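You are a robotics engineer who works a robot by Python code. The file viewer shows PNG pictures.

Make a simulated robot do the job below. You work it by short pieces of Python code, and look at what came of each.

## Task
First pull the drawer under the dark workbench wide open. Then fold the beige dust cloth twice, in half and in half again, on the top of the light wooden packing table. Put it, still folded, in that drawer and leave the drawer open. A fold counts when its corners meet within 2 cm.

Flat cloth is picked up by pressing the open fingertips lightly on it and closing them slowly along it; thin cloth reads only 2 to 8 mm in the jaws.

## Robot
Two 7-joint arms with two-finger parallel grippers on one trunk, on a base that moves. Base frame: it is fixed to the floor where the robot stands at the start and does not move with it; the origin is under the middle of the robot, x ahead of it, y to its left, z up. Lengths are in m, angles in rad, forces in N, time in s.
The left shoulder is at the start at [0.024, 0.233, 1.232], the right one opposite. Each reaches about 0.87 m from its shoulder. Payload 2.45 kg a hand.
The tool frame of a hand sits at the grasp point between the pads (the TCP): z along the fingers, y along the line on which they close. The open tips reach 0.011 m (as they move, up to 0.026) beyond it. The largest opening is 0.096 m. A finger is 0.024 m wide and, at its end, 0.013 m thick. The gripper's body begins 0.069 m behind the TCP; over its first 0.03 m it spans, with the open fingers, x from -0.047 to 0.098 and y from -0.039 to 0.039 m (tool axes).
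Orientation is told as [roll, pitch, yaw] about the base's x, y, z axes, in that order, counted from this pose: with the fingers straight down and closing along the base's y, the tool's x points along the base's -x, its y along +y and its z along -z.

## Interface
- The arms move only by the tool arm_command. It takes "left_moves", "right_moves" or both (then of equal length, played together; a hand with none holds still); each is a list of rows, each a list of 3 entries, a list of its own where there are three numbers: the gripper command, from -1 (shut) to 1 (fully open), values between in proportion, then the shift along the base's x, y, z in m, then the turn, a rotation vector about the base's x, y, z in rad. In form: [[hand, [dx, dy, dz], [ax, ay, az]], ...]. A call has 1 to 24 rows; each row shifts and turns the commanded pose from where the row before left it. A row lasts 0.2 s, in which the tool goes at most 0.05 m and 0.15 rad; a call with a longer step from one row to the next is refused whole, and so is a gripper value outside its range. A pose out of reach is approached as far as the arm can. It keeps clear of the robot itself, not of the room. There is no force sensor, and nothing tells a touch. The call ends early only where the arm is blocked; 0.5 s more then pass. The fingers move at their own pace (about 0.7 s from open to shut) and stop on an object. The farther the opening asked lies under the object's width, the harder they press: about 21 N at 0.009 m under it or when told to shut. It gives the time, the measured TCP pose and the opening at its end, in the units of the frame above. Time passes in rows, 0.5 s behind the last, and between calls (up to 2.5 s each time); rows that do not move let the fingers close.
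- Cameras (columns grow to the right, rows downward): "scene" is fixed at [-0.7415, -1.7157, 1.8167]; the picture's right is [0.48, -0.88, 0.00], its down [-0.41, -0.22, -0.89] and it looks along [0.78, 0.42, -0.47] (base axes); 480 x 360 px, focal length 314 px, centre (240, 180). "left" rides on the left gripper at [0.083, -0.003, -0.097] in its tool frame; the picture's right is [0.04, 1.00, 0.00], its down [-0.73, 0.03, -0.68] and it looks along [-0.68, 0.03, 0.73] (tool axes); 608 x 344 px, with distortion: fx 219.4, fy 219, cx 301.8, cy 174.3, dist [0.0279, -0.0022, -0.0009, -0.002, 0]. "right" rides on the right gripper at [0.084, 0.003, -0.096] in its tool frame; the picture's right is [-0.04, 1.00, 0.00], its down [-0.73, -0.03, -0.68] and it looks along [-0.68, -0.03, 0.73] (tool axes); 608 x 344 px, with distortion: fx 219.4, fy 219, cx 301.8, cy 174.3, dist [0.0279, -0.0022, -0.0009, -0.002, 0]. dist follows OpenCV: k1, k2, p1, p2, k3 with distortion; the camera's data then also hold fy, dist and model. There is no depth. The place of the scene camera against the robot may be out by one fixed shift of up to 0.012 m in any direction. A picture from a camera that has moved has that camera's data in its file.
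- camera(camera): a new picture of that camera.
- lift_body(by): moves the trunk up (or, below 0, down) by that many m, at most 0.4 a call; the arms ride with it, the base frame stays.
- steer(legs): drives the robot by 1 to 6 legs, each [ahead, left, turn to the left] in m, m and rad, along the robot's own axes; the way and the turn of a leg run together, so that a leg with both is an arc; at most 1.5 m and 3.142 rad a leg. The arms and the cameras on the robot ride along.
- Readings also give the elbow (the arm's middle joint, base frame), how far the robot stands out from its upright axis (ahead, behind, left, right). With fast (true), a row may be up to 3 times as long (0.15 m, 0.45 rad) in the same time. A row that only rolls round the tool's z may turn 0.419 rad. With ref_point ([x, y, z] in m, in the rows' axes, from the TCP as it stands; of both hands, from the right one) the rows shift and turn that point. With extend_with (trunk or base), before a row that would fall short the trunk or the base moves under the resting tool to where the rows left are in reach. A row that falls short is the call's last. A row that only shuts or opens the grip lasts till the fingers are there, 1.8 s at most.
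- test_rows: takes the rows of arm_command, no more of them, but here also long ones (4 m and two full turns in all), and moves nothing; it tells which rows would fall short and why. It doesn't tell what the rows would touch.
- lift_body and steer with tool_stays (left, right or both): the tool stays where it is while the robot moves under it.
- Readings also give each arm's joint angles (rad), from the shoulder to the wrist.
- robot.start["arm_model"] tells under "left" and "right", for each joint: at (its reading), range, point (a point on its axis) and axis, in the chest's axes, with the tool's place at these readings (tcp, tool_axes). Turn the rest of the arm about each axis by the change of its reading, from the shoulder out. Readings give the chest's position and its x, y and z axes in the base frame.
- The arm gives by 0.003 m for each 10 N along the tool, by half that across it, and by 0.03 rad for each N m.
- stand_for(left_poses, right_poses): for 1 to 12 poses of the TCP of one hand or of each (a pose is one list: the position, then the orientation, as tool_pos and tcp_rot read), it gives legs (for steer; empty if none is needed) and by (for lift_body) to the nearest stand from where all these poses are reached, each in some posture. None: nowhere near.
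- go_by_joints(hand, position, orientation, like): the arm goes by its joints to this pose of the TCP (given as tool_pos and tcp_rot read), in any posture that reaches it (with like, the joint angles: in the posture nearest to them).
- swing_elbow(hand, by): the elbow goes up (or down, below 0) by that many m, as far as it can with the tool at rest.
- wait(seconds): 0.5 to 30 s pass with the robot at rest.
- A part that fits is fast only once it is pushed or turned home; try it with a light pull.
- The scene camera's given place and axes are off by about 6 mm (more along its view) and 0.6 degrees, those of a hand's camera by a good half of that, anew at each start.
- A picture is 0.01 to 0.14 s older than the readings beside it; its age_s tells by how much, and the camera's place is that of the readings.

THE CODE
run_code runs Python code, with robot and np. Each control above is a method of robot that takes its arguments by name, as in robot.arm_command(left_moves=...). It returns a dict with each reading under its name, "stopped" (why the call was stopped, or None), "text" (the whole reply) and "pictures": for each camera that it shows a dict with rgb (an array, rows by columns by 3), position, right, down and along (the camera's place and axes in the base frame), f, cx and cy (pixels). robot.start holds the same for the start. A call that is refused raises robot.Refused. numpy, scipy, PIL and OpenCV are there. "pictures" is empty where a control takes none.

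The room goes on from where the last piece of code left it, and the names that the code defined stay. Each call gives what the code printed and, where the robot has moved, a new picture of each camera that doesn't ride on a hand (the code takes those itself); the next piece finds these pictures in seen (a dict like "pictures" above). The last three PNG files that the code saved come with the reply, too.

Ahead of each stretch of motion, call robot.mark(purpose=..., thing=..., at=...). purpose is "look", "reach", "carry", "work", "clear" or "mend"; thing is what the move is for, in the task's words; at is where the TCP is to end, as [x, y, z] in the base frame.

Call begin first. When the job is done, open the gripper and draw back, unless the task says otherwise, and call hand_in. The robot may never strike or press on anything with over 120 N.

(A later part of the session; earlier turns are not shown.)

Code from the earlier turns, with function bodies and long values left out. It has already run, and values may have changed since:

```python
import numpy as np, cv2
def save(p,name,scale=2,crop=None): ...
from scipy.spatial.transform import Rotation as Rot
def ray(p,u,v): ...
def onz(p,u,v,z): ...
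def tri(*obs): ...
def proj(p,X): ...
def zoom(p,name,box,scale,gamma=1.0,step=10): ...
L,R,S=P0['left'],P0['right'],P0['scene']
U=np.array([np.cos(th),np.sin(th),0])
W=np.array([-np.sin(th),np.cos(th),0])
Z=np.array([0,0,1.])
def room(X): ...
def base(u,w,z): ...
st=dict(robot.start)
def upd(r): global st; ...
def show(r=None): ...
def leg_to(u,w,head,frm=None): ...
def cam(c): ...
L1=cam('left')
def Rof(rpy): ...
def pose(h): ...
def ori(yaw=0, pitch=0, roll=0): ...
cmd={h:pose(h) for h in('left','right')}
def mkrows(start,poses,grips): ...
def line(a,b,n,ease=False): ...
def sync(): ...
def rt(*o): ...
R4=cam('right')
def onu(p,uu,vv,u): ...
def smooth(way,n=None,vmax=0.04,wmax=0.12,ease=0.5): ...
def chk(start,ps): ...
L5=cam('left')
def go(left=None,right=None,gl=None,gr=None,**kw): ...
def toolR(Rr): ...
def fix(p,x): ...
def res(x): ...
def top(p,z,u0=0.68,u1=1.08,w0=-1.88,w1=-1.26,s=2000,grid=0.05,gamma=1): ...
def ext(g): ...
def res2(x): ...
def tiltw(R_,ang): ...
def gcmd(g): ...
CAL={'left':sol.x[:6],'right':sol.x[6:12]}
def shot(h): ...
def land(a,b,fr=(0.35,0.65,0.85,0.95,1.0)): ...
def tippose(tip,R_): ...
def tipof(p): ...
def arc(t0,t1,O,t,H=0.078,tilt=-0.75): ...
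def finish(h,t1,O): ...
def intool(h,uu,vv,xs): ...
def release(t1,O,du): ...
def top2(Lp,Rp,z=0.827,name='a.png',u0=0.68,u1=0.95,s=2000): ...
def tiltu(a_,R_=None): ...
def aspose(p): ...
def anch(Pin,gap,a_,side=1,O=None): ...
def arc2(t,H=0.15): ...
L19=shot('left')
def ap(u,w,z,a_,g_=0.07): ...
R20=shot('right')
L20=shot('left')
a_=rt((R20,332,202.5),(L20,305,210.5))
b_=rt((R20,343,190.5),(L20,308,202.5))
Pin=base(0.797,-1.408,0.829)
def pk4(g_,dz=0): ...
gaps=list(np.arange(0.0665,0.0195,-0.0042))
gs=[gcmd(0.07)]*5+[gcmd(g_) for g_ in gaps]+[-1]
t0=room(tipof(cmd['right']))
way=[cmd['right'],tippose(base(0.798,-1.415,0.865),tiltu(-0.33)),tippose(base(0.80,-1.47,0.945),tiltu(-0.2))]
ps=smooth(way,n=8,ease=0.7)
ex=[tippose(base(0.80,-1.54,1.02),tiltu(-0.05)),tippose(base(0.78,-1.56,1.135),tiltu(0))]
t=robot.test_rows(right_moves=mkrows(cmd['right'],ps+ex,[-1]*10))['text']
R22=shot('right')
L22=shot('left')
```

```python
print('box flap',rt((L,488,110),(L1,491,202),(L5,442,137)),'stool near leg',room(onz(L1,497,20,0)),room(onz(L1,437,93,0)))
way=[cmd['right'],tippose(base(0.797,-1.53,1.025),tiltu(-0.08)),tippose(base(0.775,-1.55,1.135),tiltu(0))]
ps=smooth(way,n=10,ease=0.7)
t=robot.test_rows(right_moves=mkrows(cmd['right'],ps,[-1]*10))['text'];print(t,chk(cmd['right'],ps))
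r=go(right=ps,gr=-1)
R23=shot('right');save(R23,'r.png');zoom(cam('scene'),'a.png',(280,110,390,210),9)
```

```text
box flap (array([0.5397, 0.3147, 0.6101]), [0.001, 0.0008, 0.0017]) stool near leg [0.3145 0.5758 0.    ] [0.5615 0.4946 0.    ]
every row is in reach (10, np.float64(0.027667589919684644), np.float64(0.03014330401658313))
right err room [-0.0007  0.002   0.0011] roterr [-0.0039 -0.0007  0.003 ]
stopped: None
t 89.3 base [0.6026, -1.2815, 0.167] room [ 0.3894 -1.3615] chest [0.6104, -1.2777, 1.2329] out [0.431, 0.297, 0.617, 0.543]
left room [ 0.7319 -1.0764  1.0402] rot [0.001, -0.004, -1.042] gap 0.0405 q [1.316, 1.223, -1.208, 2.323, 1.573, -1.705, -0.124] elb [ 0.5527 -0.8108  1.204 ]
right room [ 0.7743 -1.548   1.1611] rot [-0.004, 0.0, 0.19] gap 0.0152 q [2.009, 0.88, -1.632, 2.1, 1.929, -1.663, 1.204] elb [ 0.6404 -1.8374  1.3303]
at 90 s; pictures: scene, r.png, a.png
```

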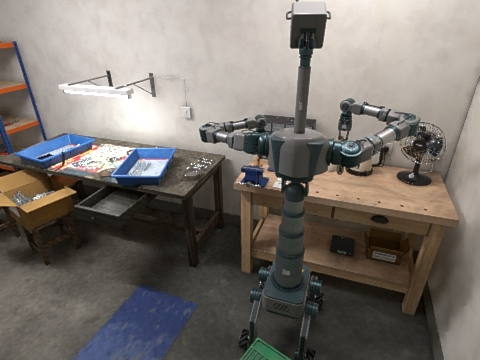

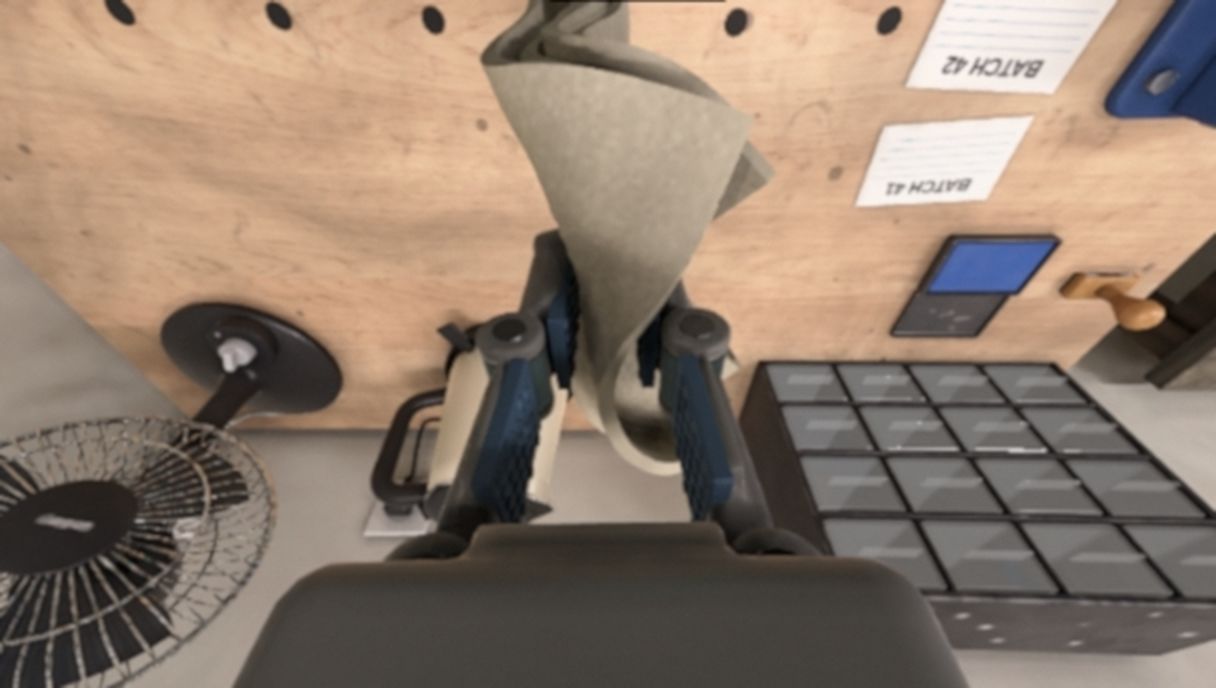

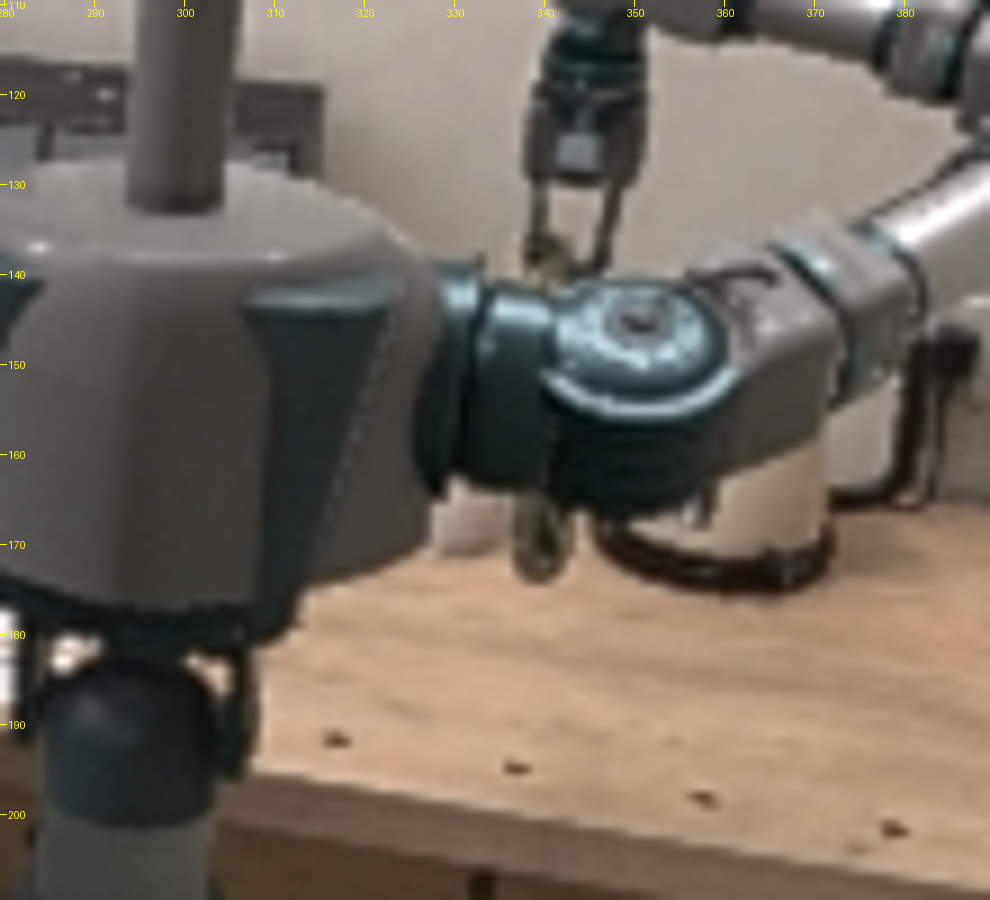

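```python
S23=cam('scene');print('packet bottom',room(onu(S23,339.5,174,0.76)))
h0=st['robot x, y, heading'][2]
l1=leg_to(0.36,-0.98,h0);f1=list(base(0.36,-0.98,0)[:2])+[h0]
l2=leg_to(0.02,-0.47,h0,f1);f2=list(base(0.02,-0.47,0)[:2])+[h0]
l3=leg_to(0.02,-0.06,h0,f2);print(l1,l2,l3)
r=robot.steer(legs=[l1,l2,l3]);show(r);sync()
R24=shot('right');L24=shot('left');save(R24,'r.png');save(L24,'l.png')
```

```text
packet bottom [ 0.76   -1.5819  0.982 ]
[-0.02708587027897842, 0.38169635595765306, 0.0] [-0.3369338983783269, 0.5120308077875619, 0.0] [0.00245998524002658, 0.40999262002213993, 0.0]
stopped: None
t 99.1 base [0.033, -0.0464, 0.156] room [ 0.0251 -0.0511] chest [0.0428, -0.0418, 1.2337] out [0.431, 0.308, 0.62, 0.54]
left room [0.3718 0.2289 1.04  ] rot [0.003, -0.006, -1.053] gap 0.0405 q [1.318, 1.213, -1.208, 2.327, 1.573, -1.712, -0.112] elb [0.2003 0.4886 1.2039]
right room [ 0.4094 -0.2439  1.1627] rot [-0.004, 0.0, 0.18] gap 0.0152 q [2.007, 0.89, -1.632, 2.101, 1.929, -1.662, 1.197] elb [ 0.2656 -0.5347  1.3299]
at 99 s; pictures: scene, r.png, l.png
```

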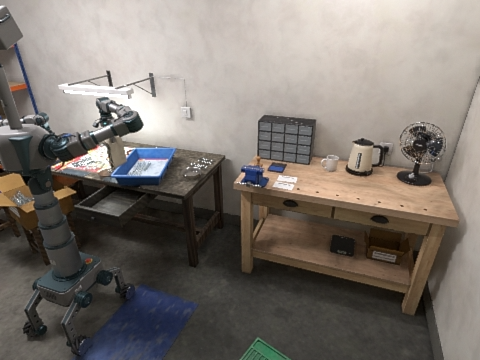

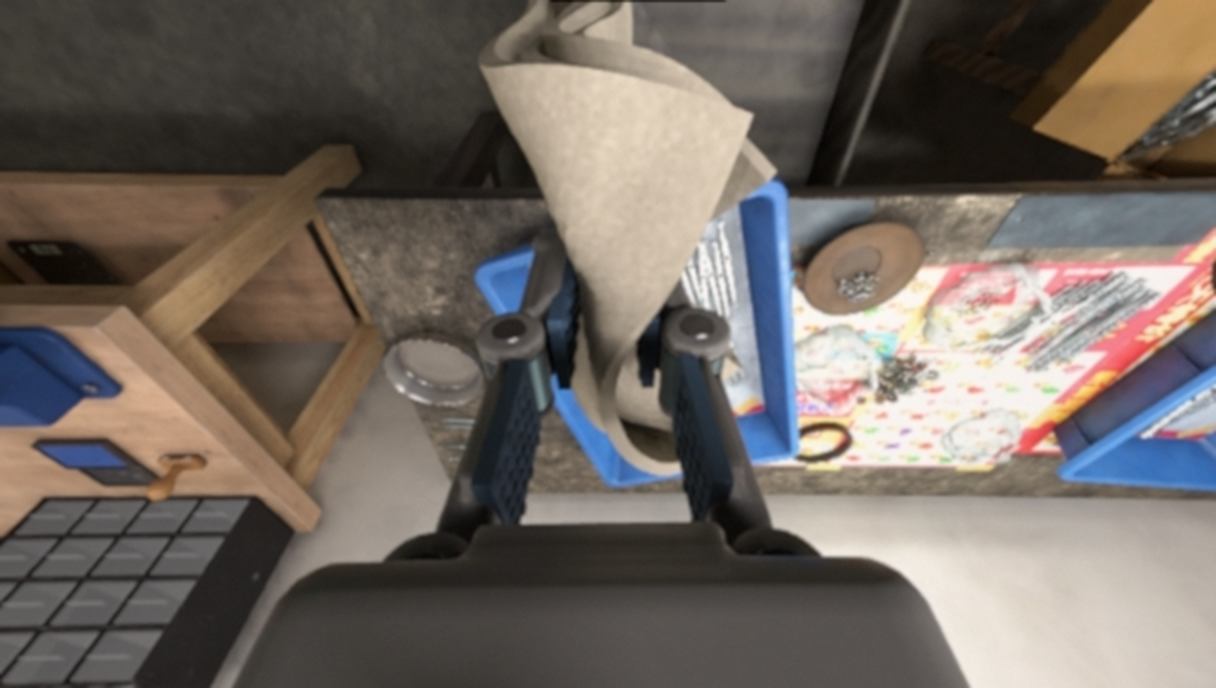

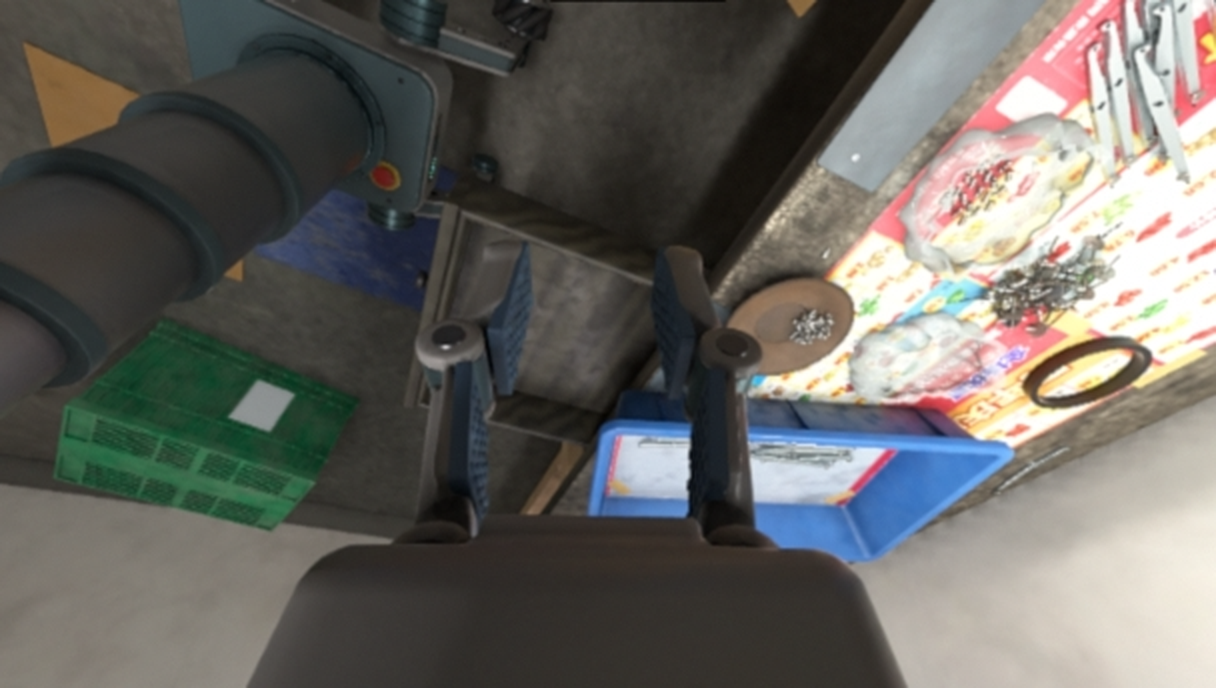

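```python
def onw(p,uu,vv,w):
    o,d=ray(p,uu,vv); return room(o+d*(w-o@W)/(d@W))
L5c=fix(L5,CAL['left']);R4c=fix(R4,CAL['right'])
print('L5 rim inner',room(onz(L5c,122,56.5,0.695)),room(onz(L5c,373,74,0.695)),room(onz(L5c,194,160,0.695)))
print('L24 knob',room(onz(L24,210,140,0.645)),'front corners',room(onz(L24,215,98,0.699)),room(onz(L24,202,202,0.699)),'right rim',room(onz(L24,247,211,0.695)),room(onz(L24,293,222.5,0.695)),'left rim',room(onz(L24,322,140,0.695)))
for w in(-0.292,-0.297):
    print(w,'floor',onw(L5c,163,60,w),onw(L5c,208,144,w),onw(L24,248,198,w),onw(L24,300,208,w))
for w in(0.034,0.039):
    print(w,'floor',onw(L5c,353,73,w),onw(L5c,329,150,w),onw(R4c,533,100,w),onw(R4c,477,178,w))
print('bin rim corner',rt((R24,392,92),(L24,301,212)),'bench edge',room(onz(R24,430,96,0.76)),room(onz(R24,200,99,0.76)))
zoom(L24,'a.png',(190,70,380,260),6,0.55)
```

```text
L5 rim inner [ 0.2958 -0.295   0.695 ] [0.2997 0.0447 0.695 ] [ 0.5569 -0.3017  0.695 ]
L24 knob [ 0.252  -0.0978  0.645 ] front corners [0.2583 0.0562 0.699 ] [ 0.2694 -0.2978  0.699 ] right rim [ 0.407  -0.2954  0.695 ] [ 0.569  -0.2986  0.695 ] left rim [0.5075 0.0477 0.695 ]
-0.292 floor [ 0.3514 -0.292   0.621 ] [ 0.5851 -0.292   0.6275] [ 0.4004 -0.292   0.6443] [ 0.5925 -0.292   0.6294]
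-0.297 floor [ 0.3571 -0.297   0.6133] [ 0.5959 -0.297   0.6199] [ 0.4009 -0.297   0.6402] [ 0.5946 -0.297   0.6251]
0.034 floor [0.346 0.034 0.633] [0.6029 0.034  0.6195] [0.3345 0.034  0.6281] [0.5192 0.034  0.6306]
0.039 floor [0.3588 0.039  0.616 ] [0.6286 0.039  0.6018] [0.3368 0.039  0.6234] [0.5239 0.039  0.6259]
bin rim corner (array([ 0.5089, -0.0735,  0.8285]), [0.0059, 0.0059]) bench edge [0.5558 0.0439 0.76  ] [ 0.556  -0.4841  0.76  ]
at 99 s; pictures: a.png
```

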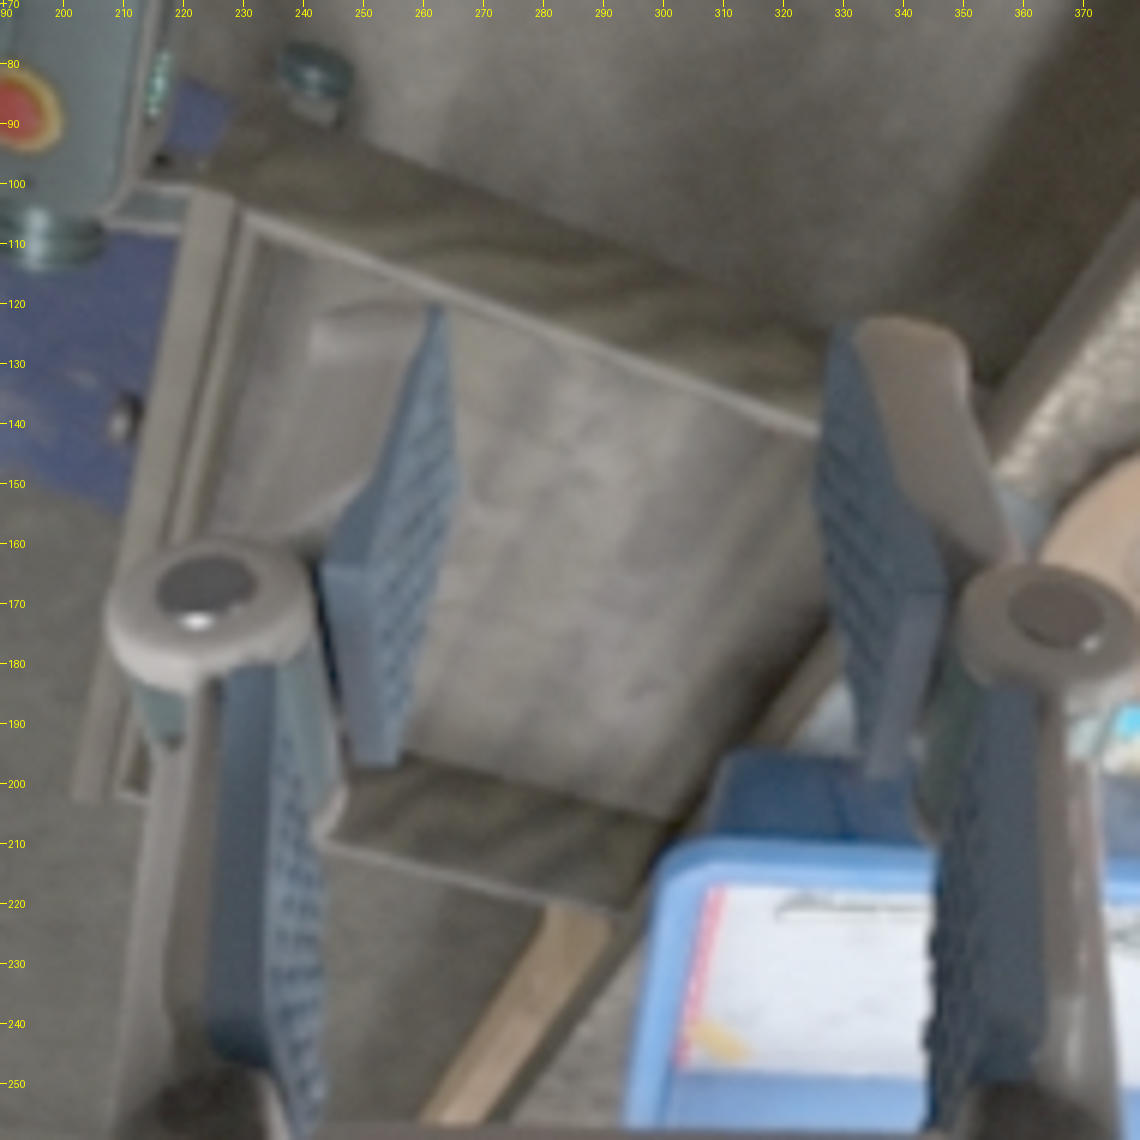

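```python
# how far the box on the back of the gripper stands out (from the earlier view of the right hand)
o_,d_=ray(L19,295,240);Mr=toolR(Rof([-0.138,0.008,0.19]));tp_=base(0.7955,-1.3696,0.8468)
oo,dd=Mr.T@(o_-tp_),Mr.T@d_
for y_ in(0.015,0.025): print('box corner in tool frame',oo+dd*(y_-oo[1])/dd[1])
O3=ori()
def tl(a_): return Rot.from_rotvec(U*a_)*O3
UD=0.392
tgt=tippose(base(UD,-0.252,0.81),tl(0))
ps=line(cmd['right'],tgt,11,True)
ex=[tippose(base(UD,-0.22,0.765),tl(-0.1)),tippose(base(UD,-0.15,0.70),tl(-0.25)),tippose(base(UD,-0.072,0.634),tl(-0.33)),tippose(base(UD,-0.045,0.634),tl(-0.13))]
t=robot.test_rows(right_moves=mkrows(cmd['right'],ps+ex,[-1]*15))['text'];print(t,chk(cmd['right'],ps))
if t.startswith('every'):
    r=go(right=ps,gr=-1)
    R25=shot('right');L25=shot('left');save(R25,'r.png');zoom(L25,'a.png',(190,70,380,260),6,0.55)
```

```text
box corner in tool frame [-0.0464  0.015  -0.0769]
box corner in tool frame [-0.0423  0.025  -0.0852]
every row is in reach (11, np.float64(0.03724083554757851), np.float64(0.002202770692734196))
right err room [ 0.0006 -0.0031  0.0006] roterr [ 0.0025 -0.0026  0.004 ]
stopped: None
t 102.7 base [0.033, -0.0468, 0.156] room [ 0.0251 -0.0515] chest [0.0425, -0.0431, 1.2342] out [0.413, 0.307, 0.62, 0.543]
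left room [0.3724 0.2272 1.0405] rot [0.003, -0.006, -1.053] gap 0.0405 q [1.318, 1.213, -1.21, 2.327, 1.569, -1.71, -0.112] elb [0.2003 0.4886 1.2039]
right room [ 0.3926 -0.2551  0.8356] rot [0.002, -0.003, 0.165] gap 0.0152 q [1.424, 0.855, -1.995, 2.07, 1.178, -1.148, 1.314] elb [ 0.2848 -0.5285  1.1819]
at 103 s; pictures: scene, r.png, a.png
```

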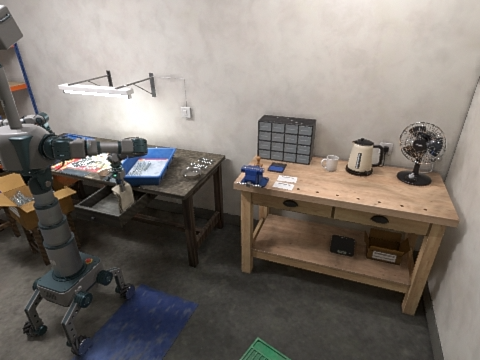

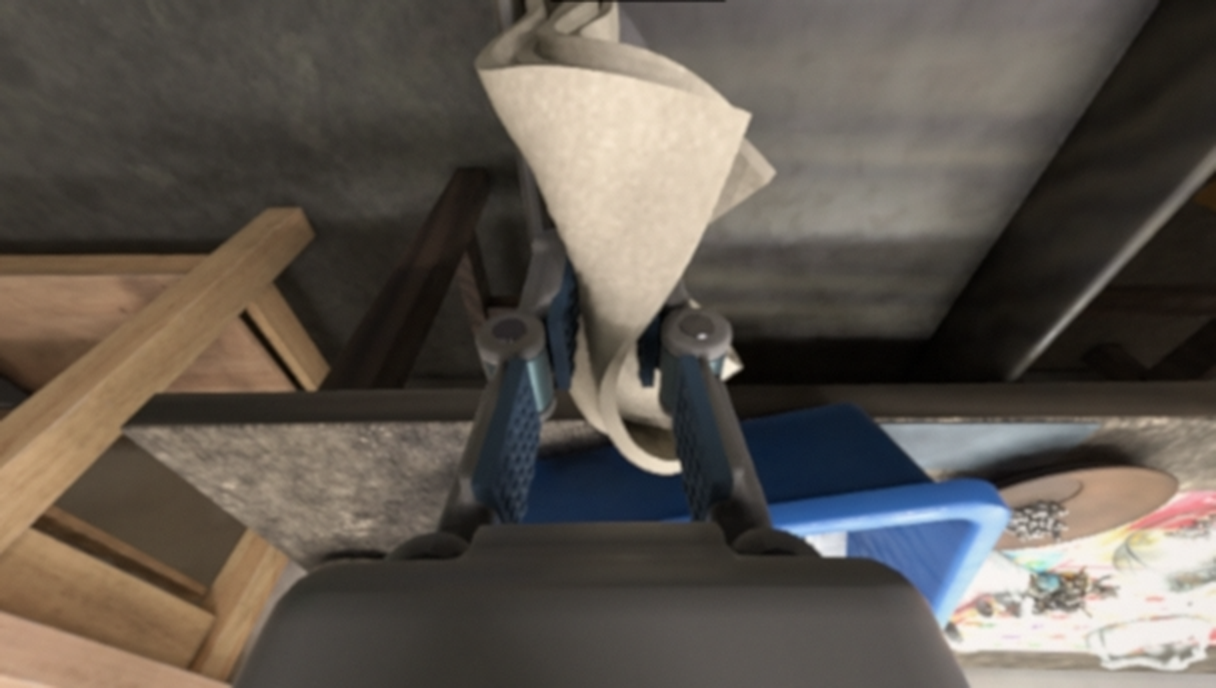

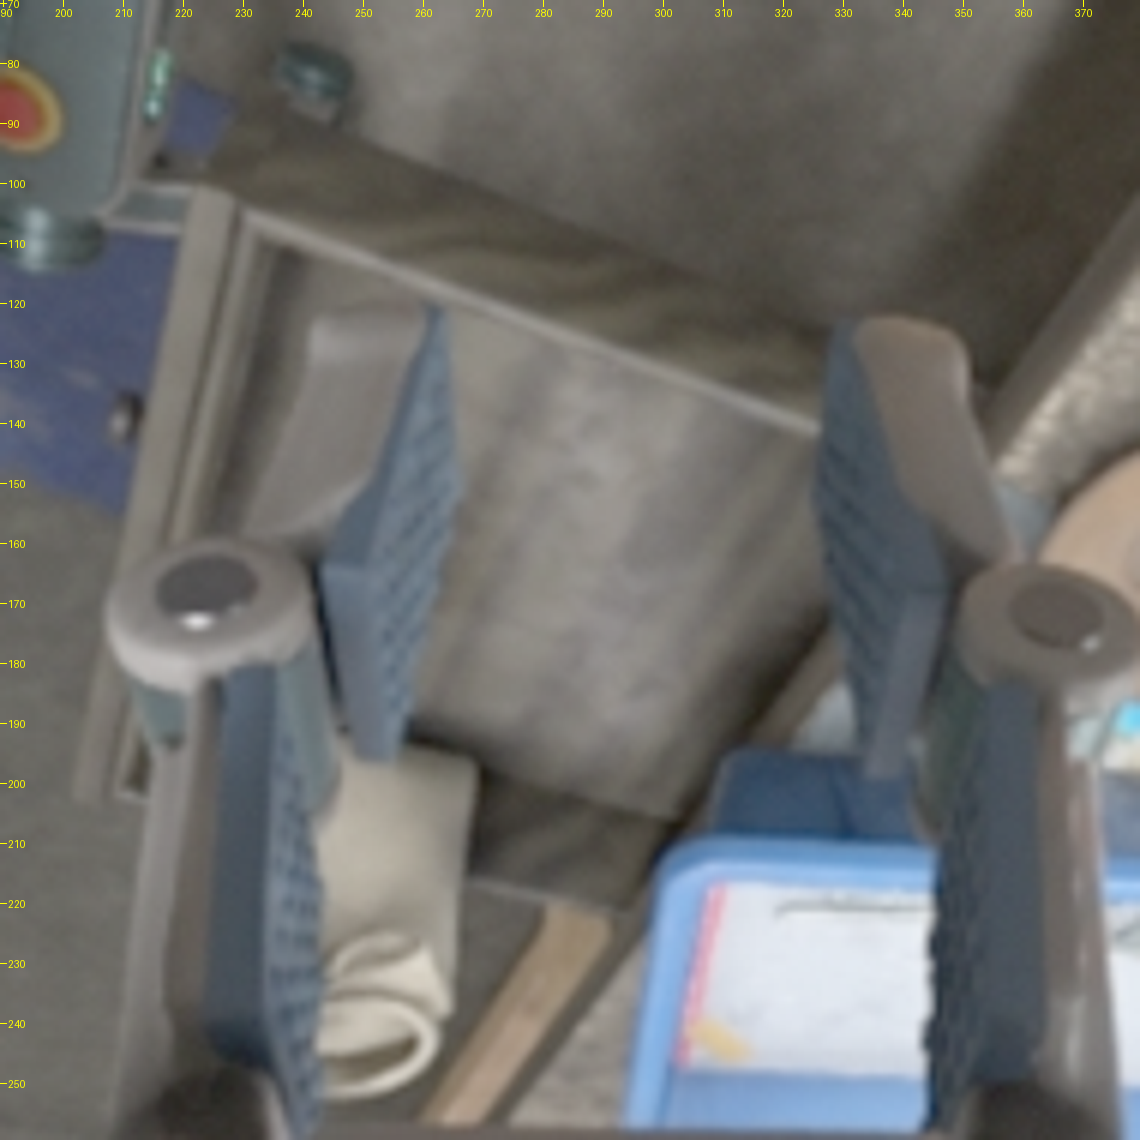

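```python
def linefit(obs):  # a line parallel to u, seen in several views -> (w,z)
    A=[];b=[]
    for p,uu,vv in obs:
        o,d=ray(p,uu,vv);o=room(o)[1:];d=room(d)[1:];n=np.array([d[1],-d[0]]);n/=np.linalg.norm(n);A.append(n);b.append(n@o)
    x=np.linalg.lstsq(np.array(A),np.array(b),rcond=None)[0];return x,np.array(A)@x-b
print('left junction',linefit([(R25,579,2),(R25,466,169),(L5c,353,73),(L5c,331,145),(R24,431,5),(R24,407,90)]))
print('right junction',linefit([(L5c,163,60),(L5c,208,144),(L24,258,194.5),(L24,303,206.5)]))
print('left rim',linefit([(R25,606,76),(R25,507,188),(L5c,375,74),(L24,322,140.5),(L24,232,105.5)]))
print('bin rim corner',rt((R25,497,243),(R24,390,92),(L24,301,212)))
print('packet end',onw(L25,268,197,-0.25))
```

```text
left junction (array([0.0382, 0.6295]), array([-0.0015, -0.0024, -0.003 , -0.0052,  0.0023,  0.0095]))
right junction (array([-0.3012,  0.6102]), array([ 0.0018, -0.0019,  0.0003, -0.0003]))
left rim (array([0.0485, 0.6948]), array([-0.0008,  0.0015, -0.0008, -0.0019,  0.0023]))
bin rim corner (array([ 0.5107, -0.0773,  0.8229]), [0.0025, 0.0068, 0.0053])
packet end [ 0.4586 -0.25    0.6548]
at 103 s; pictures: none, as the robot has not moved
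```

```python
seq=[(-0.249,0.798,-0.01),(-0.240,0.784,-0.04),(-0.222,0.771,-0.08),(-0.197,0.757,-0.12),(-0.168,0.738,-0.17),(-0.138,0.713,-0.22),(-0.112,0.686,-0.26),(-0.093,0.661,-0.29),(-0.081,0.645,-0.31),(-0.075,0.637,-0.32),(-0.073,0.634,-0.32)]
ps=[tippose(base(UD,w_,z_),tl(a_)) for w_,z_,a_ in seq]
t=robot.test_rows(right_moves=mkrows(cmd['right'],ps,[-1]*15))['text'];print(t,chk(cmd['right'],ps))
if t.startswith('every'):
    r=go(right=ps,gr=-1)
    R26=shot('right');L26=shot('left');save(R26,'r.png');zoom(L26,'a.png',(190,70,380,260),6,0.55)
```

```text
every row is in reach (11, np.float64(0.04015273630153738), np.float64(0.05000000000000002))
right err room [-0.0011  0.0001 -0.0009] roterr [0.0071 0.0001 0.001 ]
stopped: None
t 106.0 base [0.033, -0.0468, 0.156] room [ 0.0251 -0.0515] chest [0.0426, -0.0391, 1.2334] out [0.413, 0.307, 0.621, 0.291]
left room [0.3723 0.2274 1.0405] rot [0.001, -0.003, -1.054] gap 0.0405 q [1.319, 1.204, -1.21, 2.33, 1.571, -1.716, -0.101] elb [0.1999 0.4872 1.2046]
right room [ 0.3909 -0.065   0.6568] rot [-0.313, -0.001, 0.162] gap 0.015 q [1.04, -0.003, -2.058, 1.203, 1.108, -1.283, 1.487] elb [ 0.3338 -0.2589  1.0432]
at 106 s; pictures: scene, r.png, a.png
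```

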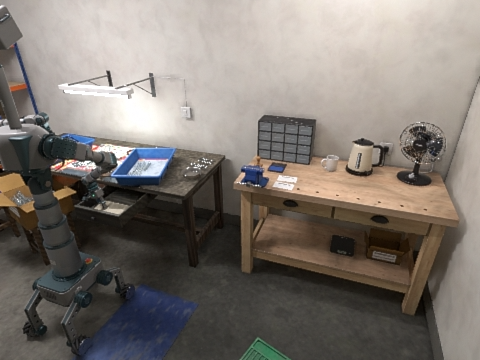

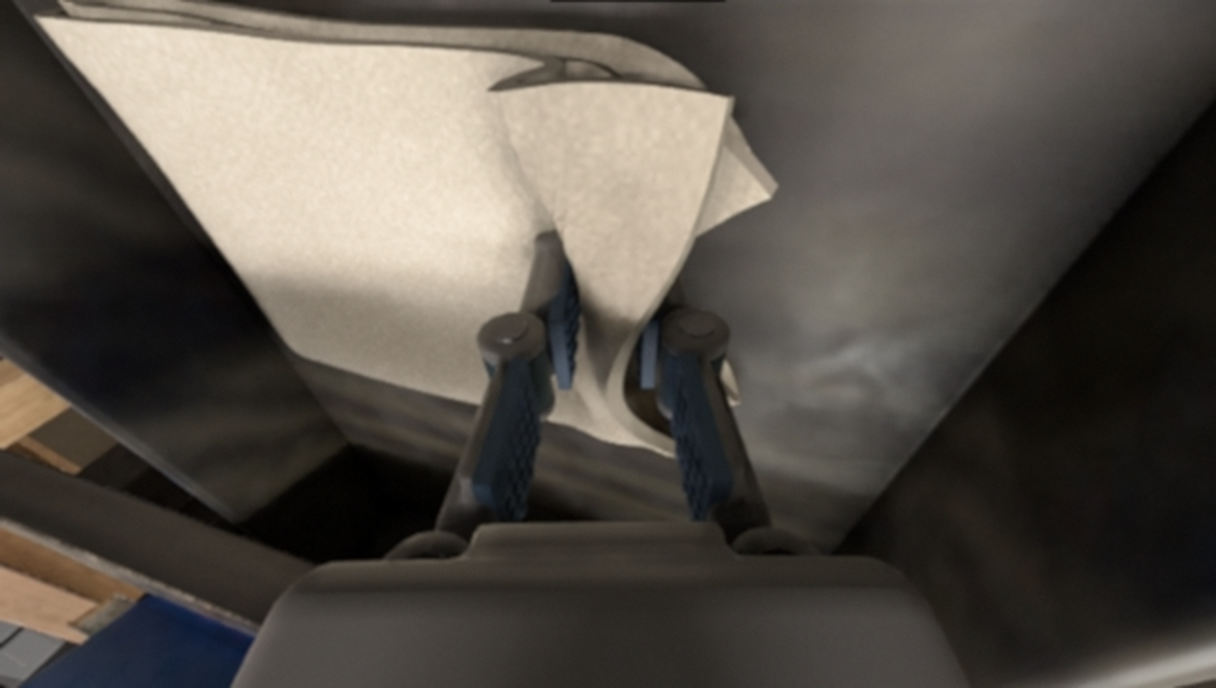

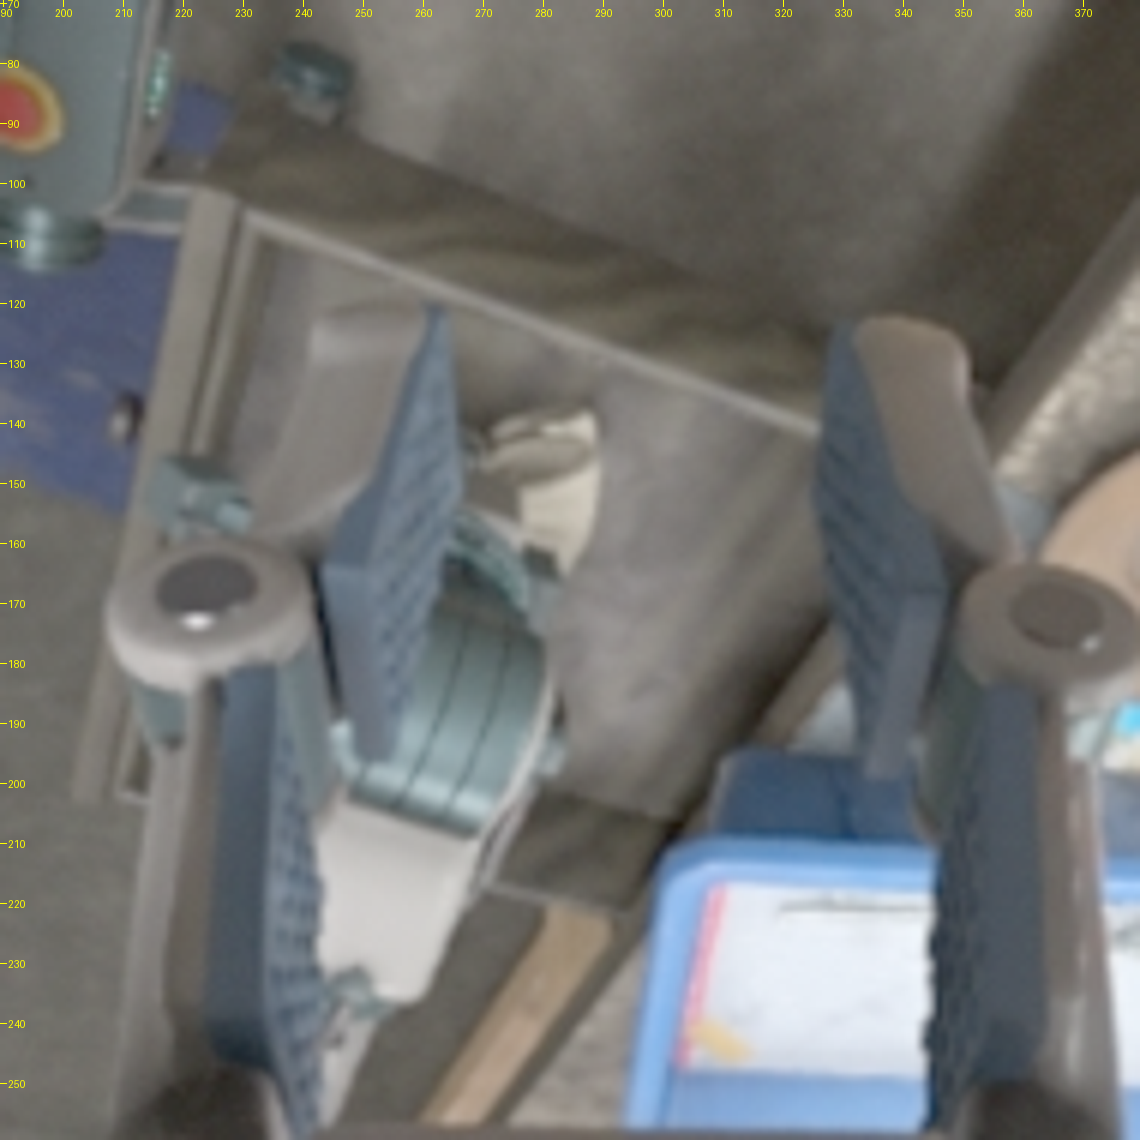

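```python
def anch3(Pin,gap,a_):
    R_=tl(a_);y=R_.apply([0,1.,0]);z=R_.apply([0,0,-1.])
    return (np.asarray(Pin)+gap/2*y-ext(gap)*z,R_)
Pd=base(UD,-0.080,0.6355)
gaps=[0.021,0.028,0.036,0.044,0.052,0.060,0.068,0.075]
ps=[anch3(Pd,g_,-min(0.32,np.arcsin(0.0105/(g_+0.009)))) for g_ in gaps]
ps+=[anch3(Pd+dz*Z,0.075,-0.125) for dz in(0.004,0.014,0.028,0.036)]
gs=[gcmd(g_) for g_ in gaps]+[gcmd(0.075)]*4
t=robot.test_rows(right_moves=mkrows(cmd['right'],ps,gs))['text'];print(t,chk(cmd['right'],ps))
if t.startswith('every'):
    robot.mark(purpose='clear',thing='twice folded beige dust cloth in the drawer',at=list(ps[-1][0]))
    r=go(right=ps,gr=gs)
    R27=shot('right');L27=shot('left');save(R27,'r.png');zoom(R27,'b.png',(220,0,420,240),5,1.0);zoom(L27,'a.png',(220,100,330,220),9,0.7)
```

```text
every row is in reach (12, np.float64(0.014000000000000012), np.float64(0.052233592283769184))
right err room [ 0.     -0.0018 -0.0012] roterr [-0.0011  0.0008  0.001 ]
stopped: None
t 108.8 base [0.033, -0.0468, 0.156] room [ 0.0251 -0.0515] chest [0.0428, -0.0391, 1.2331] out [0.42, 0.307, 0.621, 0.301]
left room [0.3725 0.2273 1.0404] rot [0.0, -0.005, -1.054] gap 0.0405 q [1.321, 1.204, -1.208, 2.33, 1.571, -1.716, -0.101] elb [0.1999 0.4872 1.2046]
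right room [ 0.392  -0.0422  0.6845] rot [-0.126, 0.001, 0.162] gap 0.0759 q [1.086, 0.084, -1.993, 1.37, 1.096, -1.187, 1.515] elb [ 0.3449 -0.2888  1.0579]
at 109 s; pictures: scene, r.png, b.png, a.png
```

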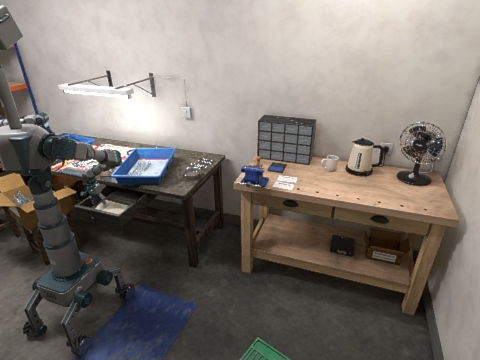

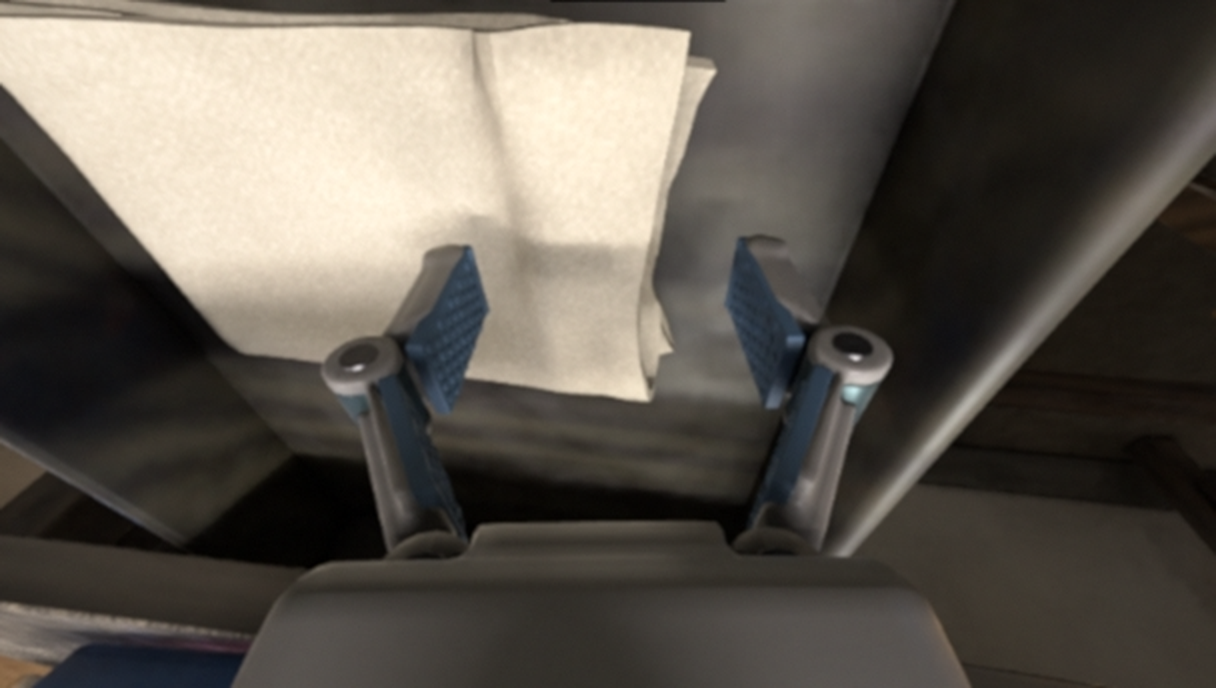

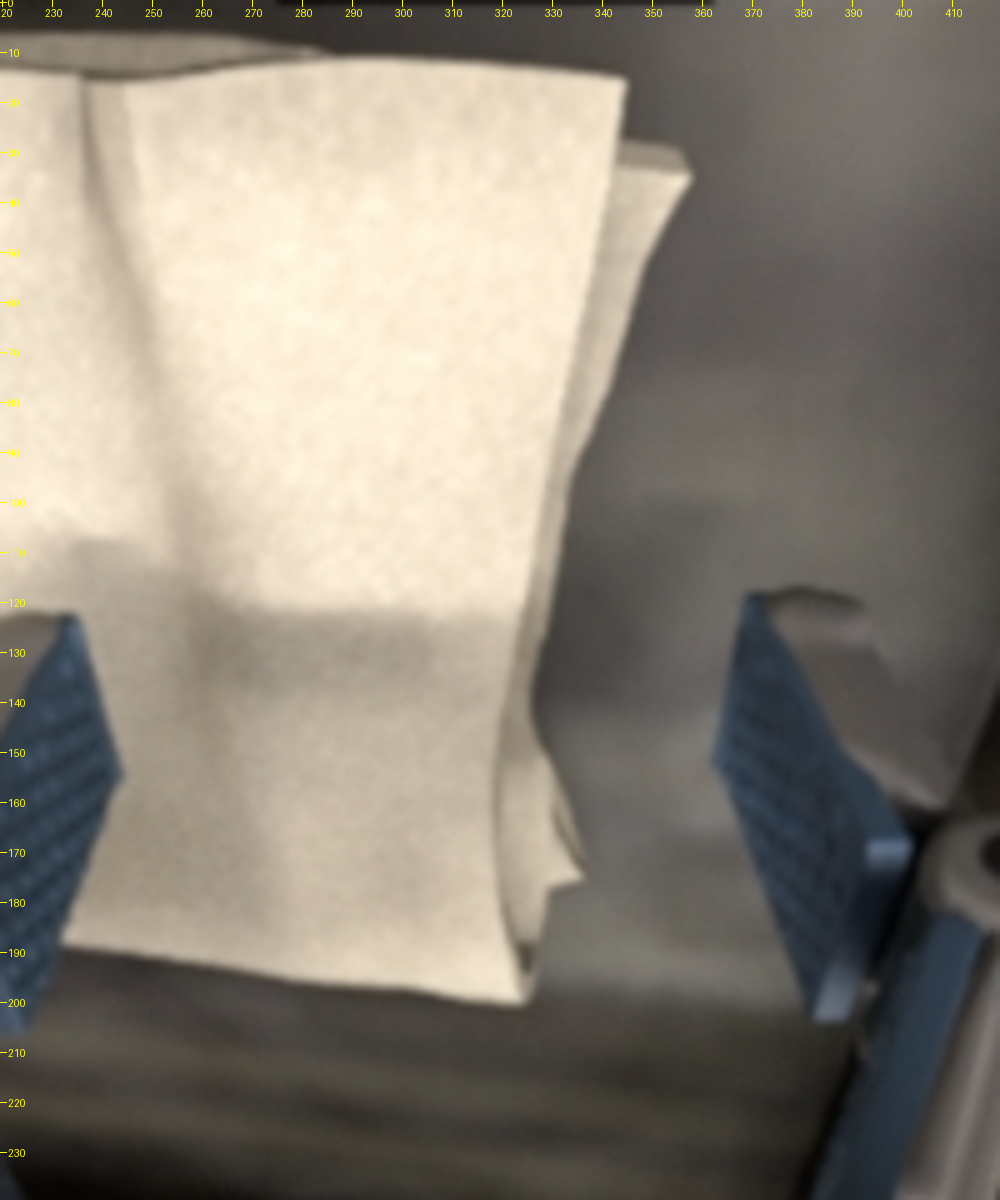

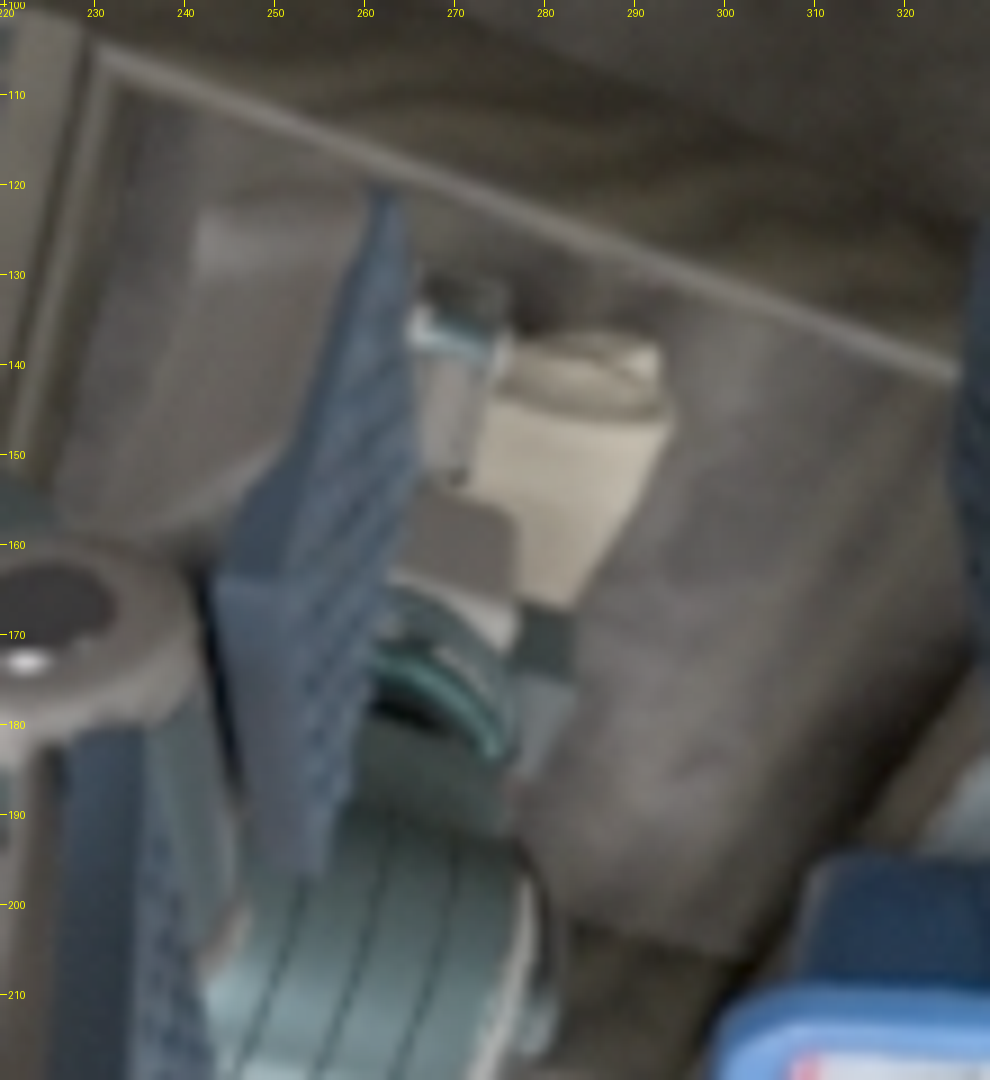

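```python
tgt=(base(0.378,0.025,0.755),tl(-0.38))
ps=smooth([cmd['right'],(base(0.388,-0.03,0.72),tl(-0.2)),tgt],n=6)
t=robot.test_rows(right_moves=mkrows(cmd['right'],ps,[0.6]*6))['text'];print(t,chk(cmd['right'],ps))
if t.startswith('every'):
    robot.mark(purpose='clear',thing='twice folded beige dust cloth in the drawer',at=list(tgt[0]))
    r=go(right=ps,gr=[gcmd(0.075)]*3+[0.75,0.9,1],left=[cmd['left']]*6,gl=1)
    R28=shot('right');L28=shot('left');save(R28,'r.png');zoom(R28,'b.png',(200,0,340,170),7,1.0);zoom(L28,'a.png',(220,100,330,220),9,0.7)
```

```text
every row is in reach (6, np.float64(0.020310844564993047), np.float64(0.05466161840995636))
left err room [ 0.     -0.0023 -0.0001] roterr [-0.002   0.0035  0.001 ]
right err room [ 0.0004 -0.0035 -0.0011] roterr [ 0.0031 -0.0005  0.002 ]
stopped: None
t 110.9 base [0.033, -0.0468, 0.156] room [ 0.0251 -0.0515] chest [0.0423, -0.0381, 1.2325] out [0.413, 0.306, 0.622, 0.289]
left room [0.3718 0.2265 1.0399] rot [-0.001, -0.006, -1.052] gap 0.0959 q [1.323, 1.199, -1.206, 2.33, 1.576, -1.719, -0.094] elb [0.2025 0.4883 1.2021]
right room [0.3784 0.0215 0.7539] rot [-0.377, -0.001, 0.163] gap 0.0961 q [1.159, -0.19, -1.967, 1.241, 1.237, -1.534, 1.58] elb [ 0.3462 -0.1949  1.0855]
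at 111 s; pictures: scene, r.png, b.png, a.png
```

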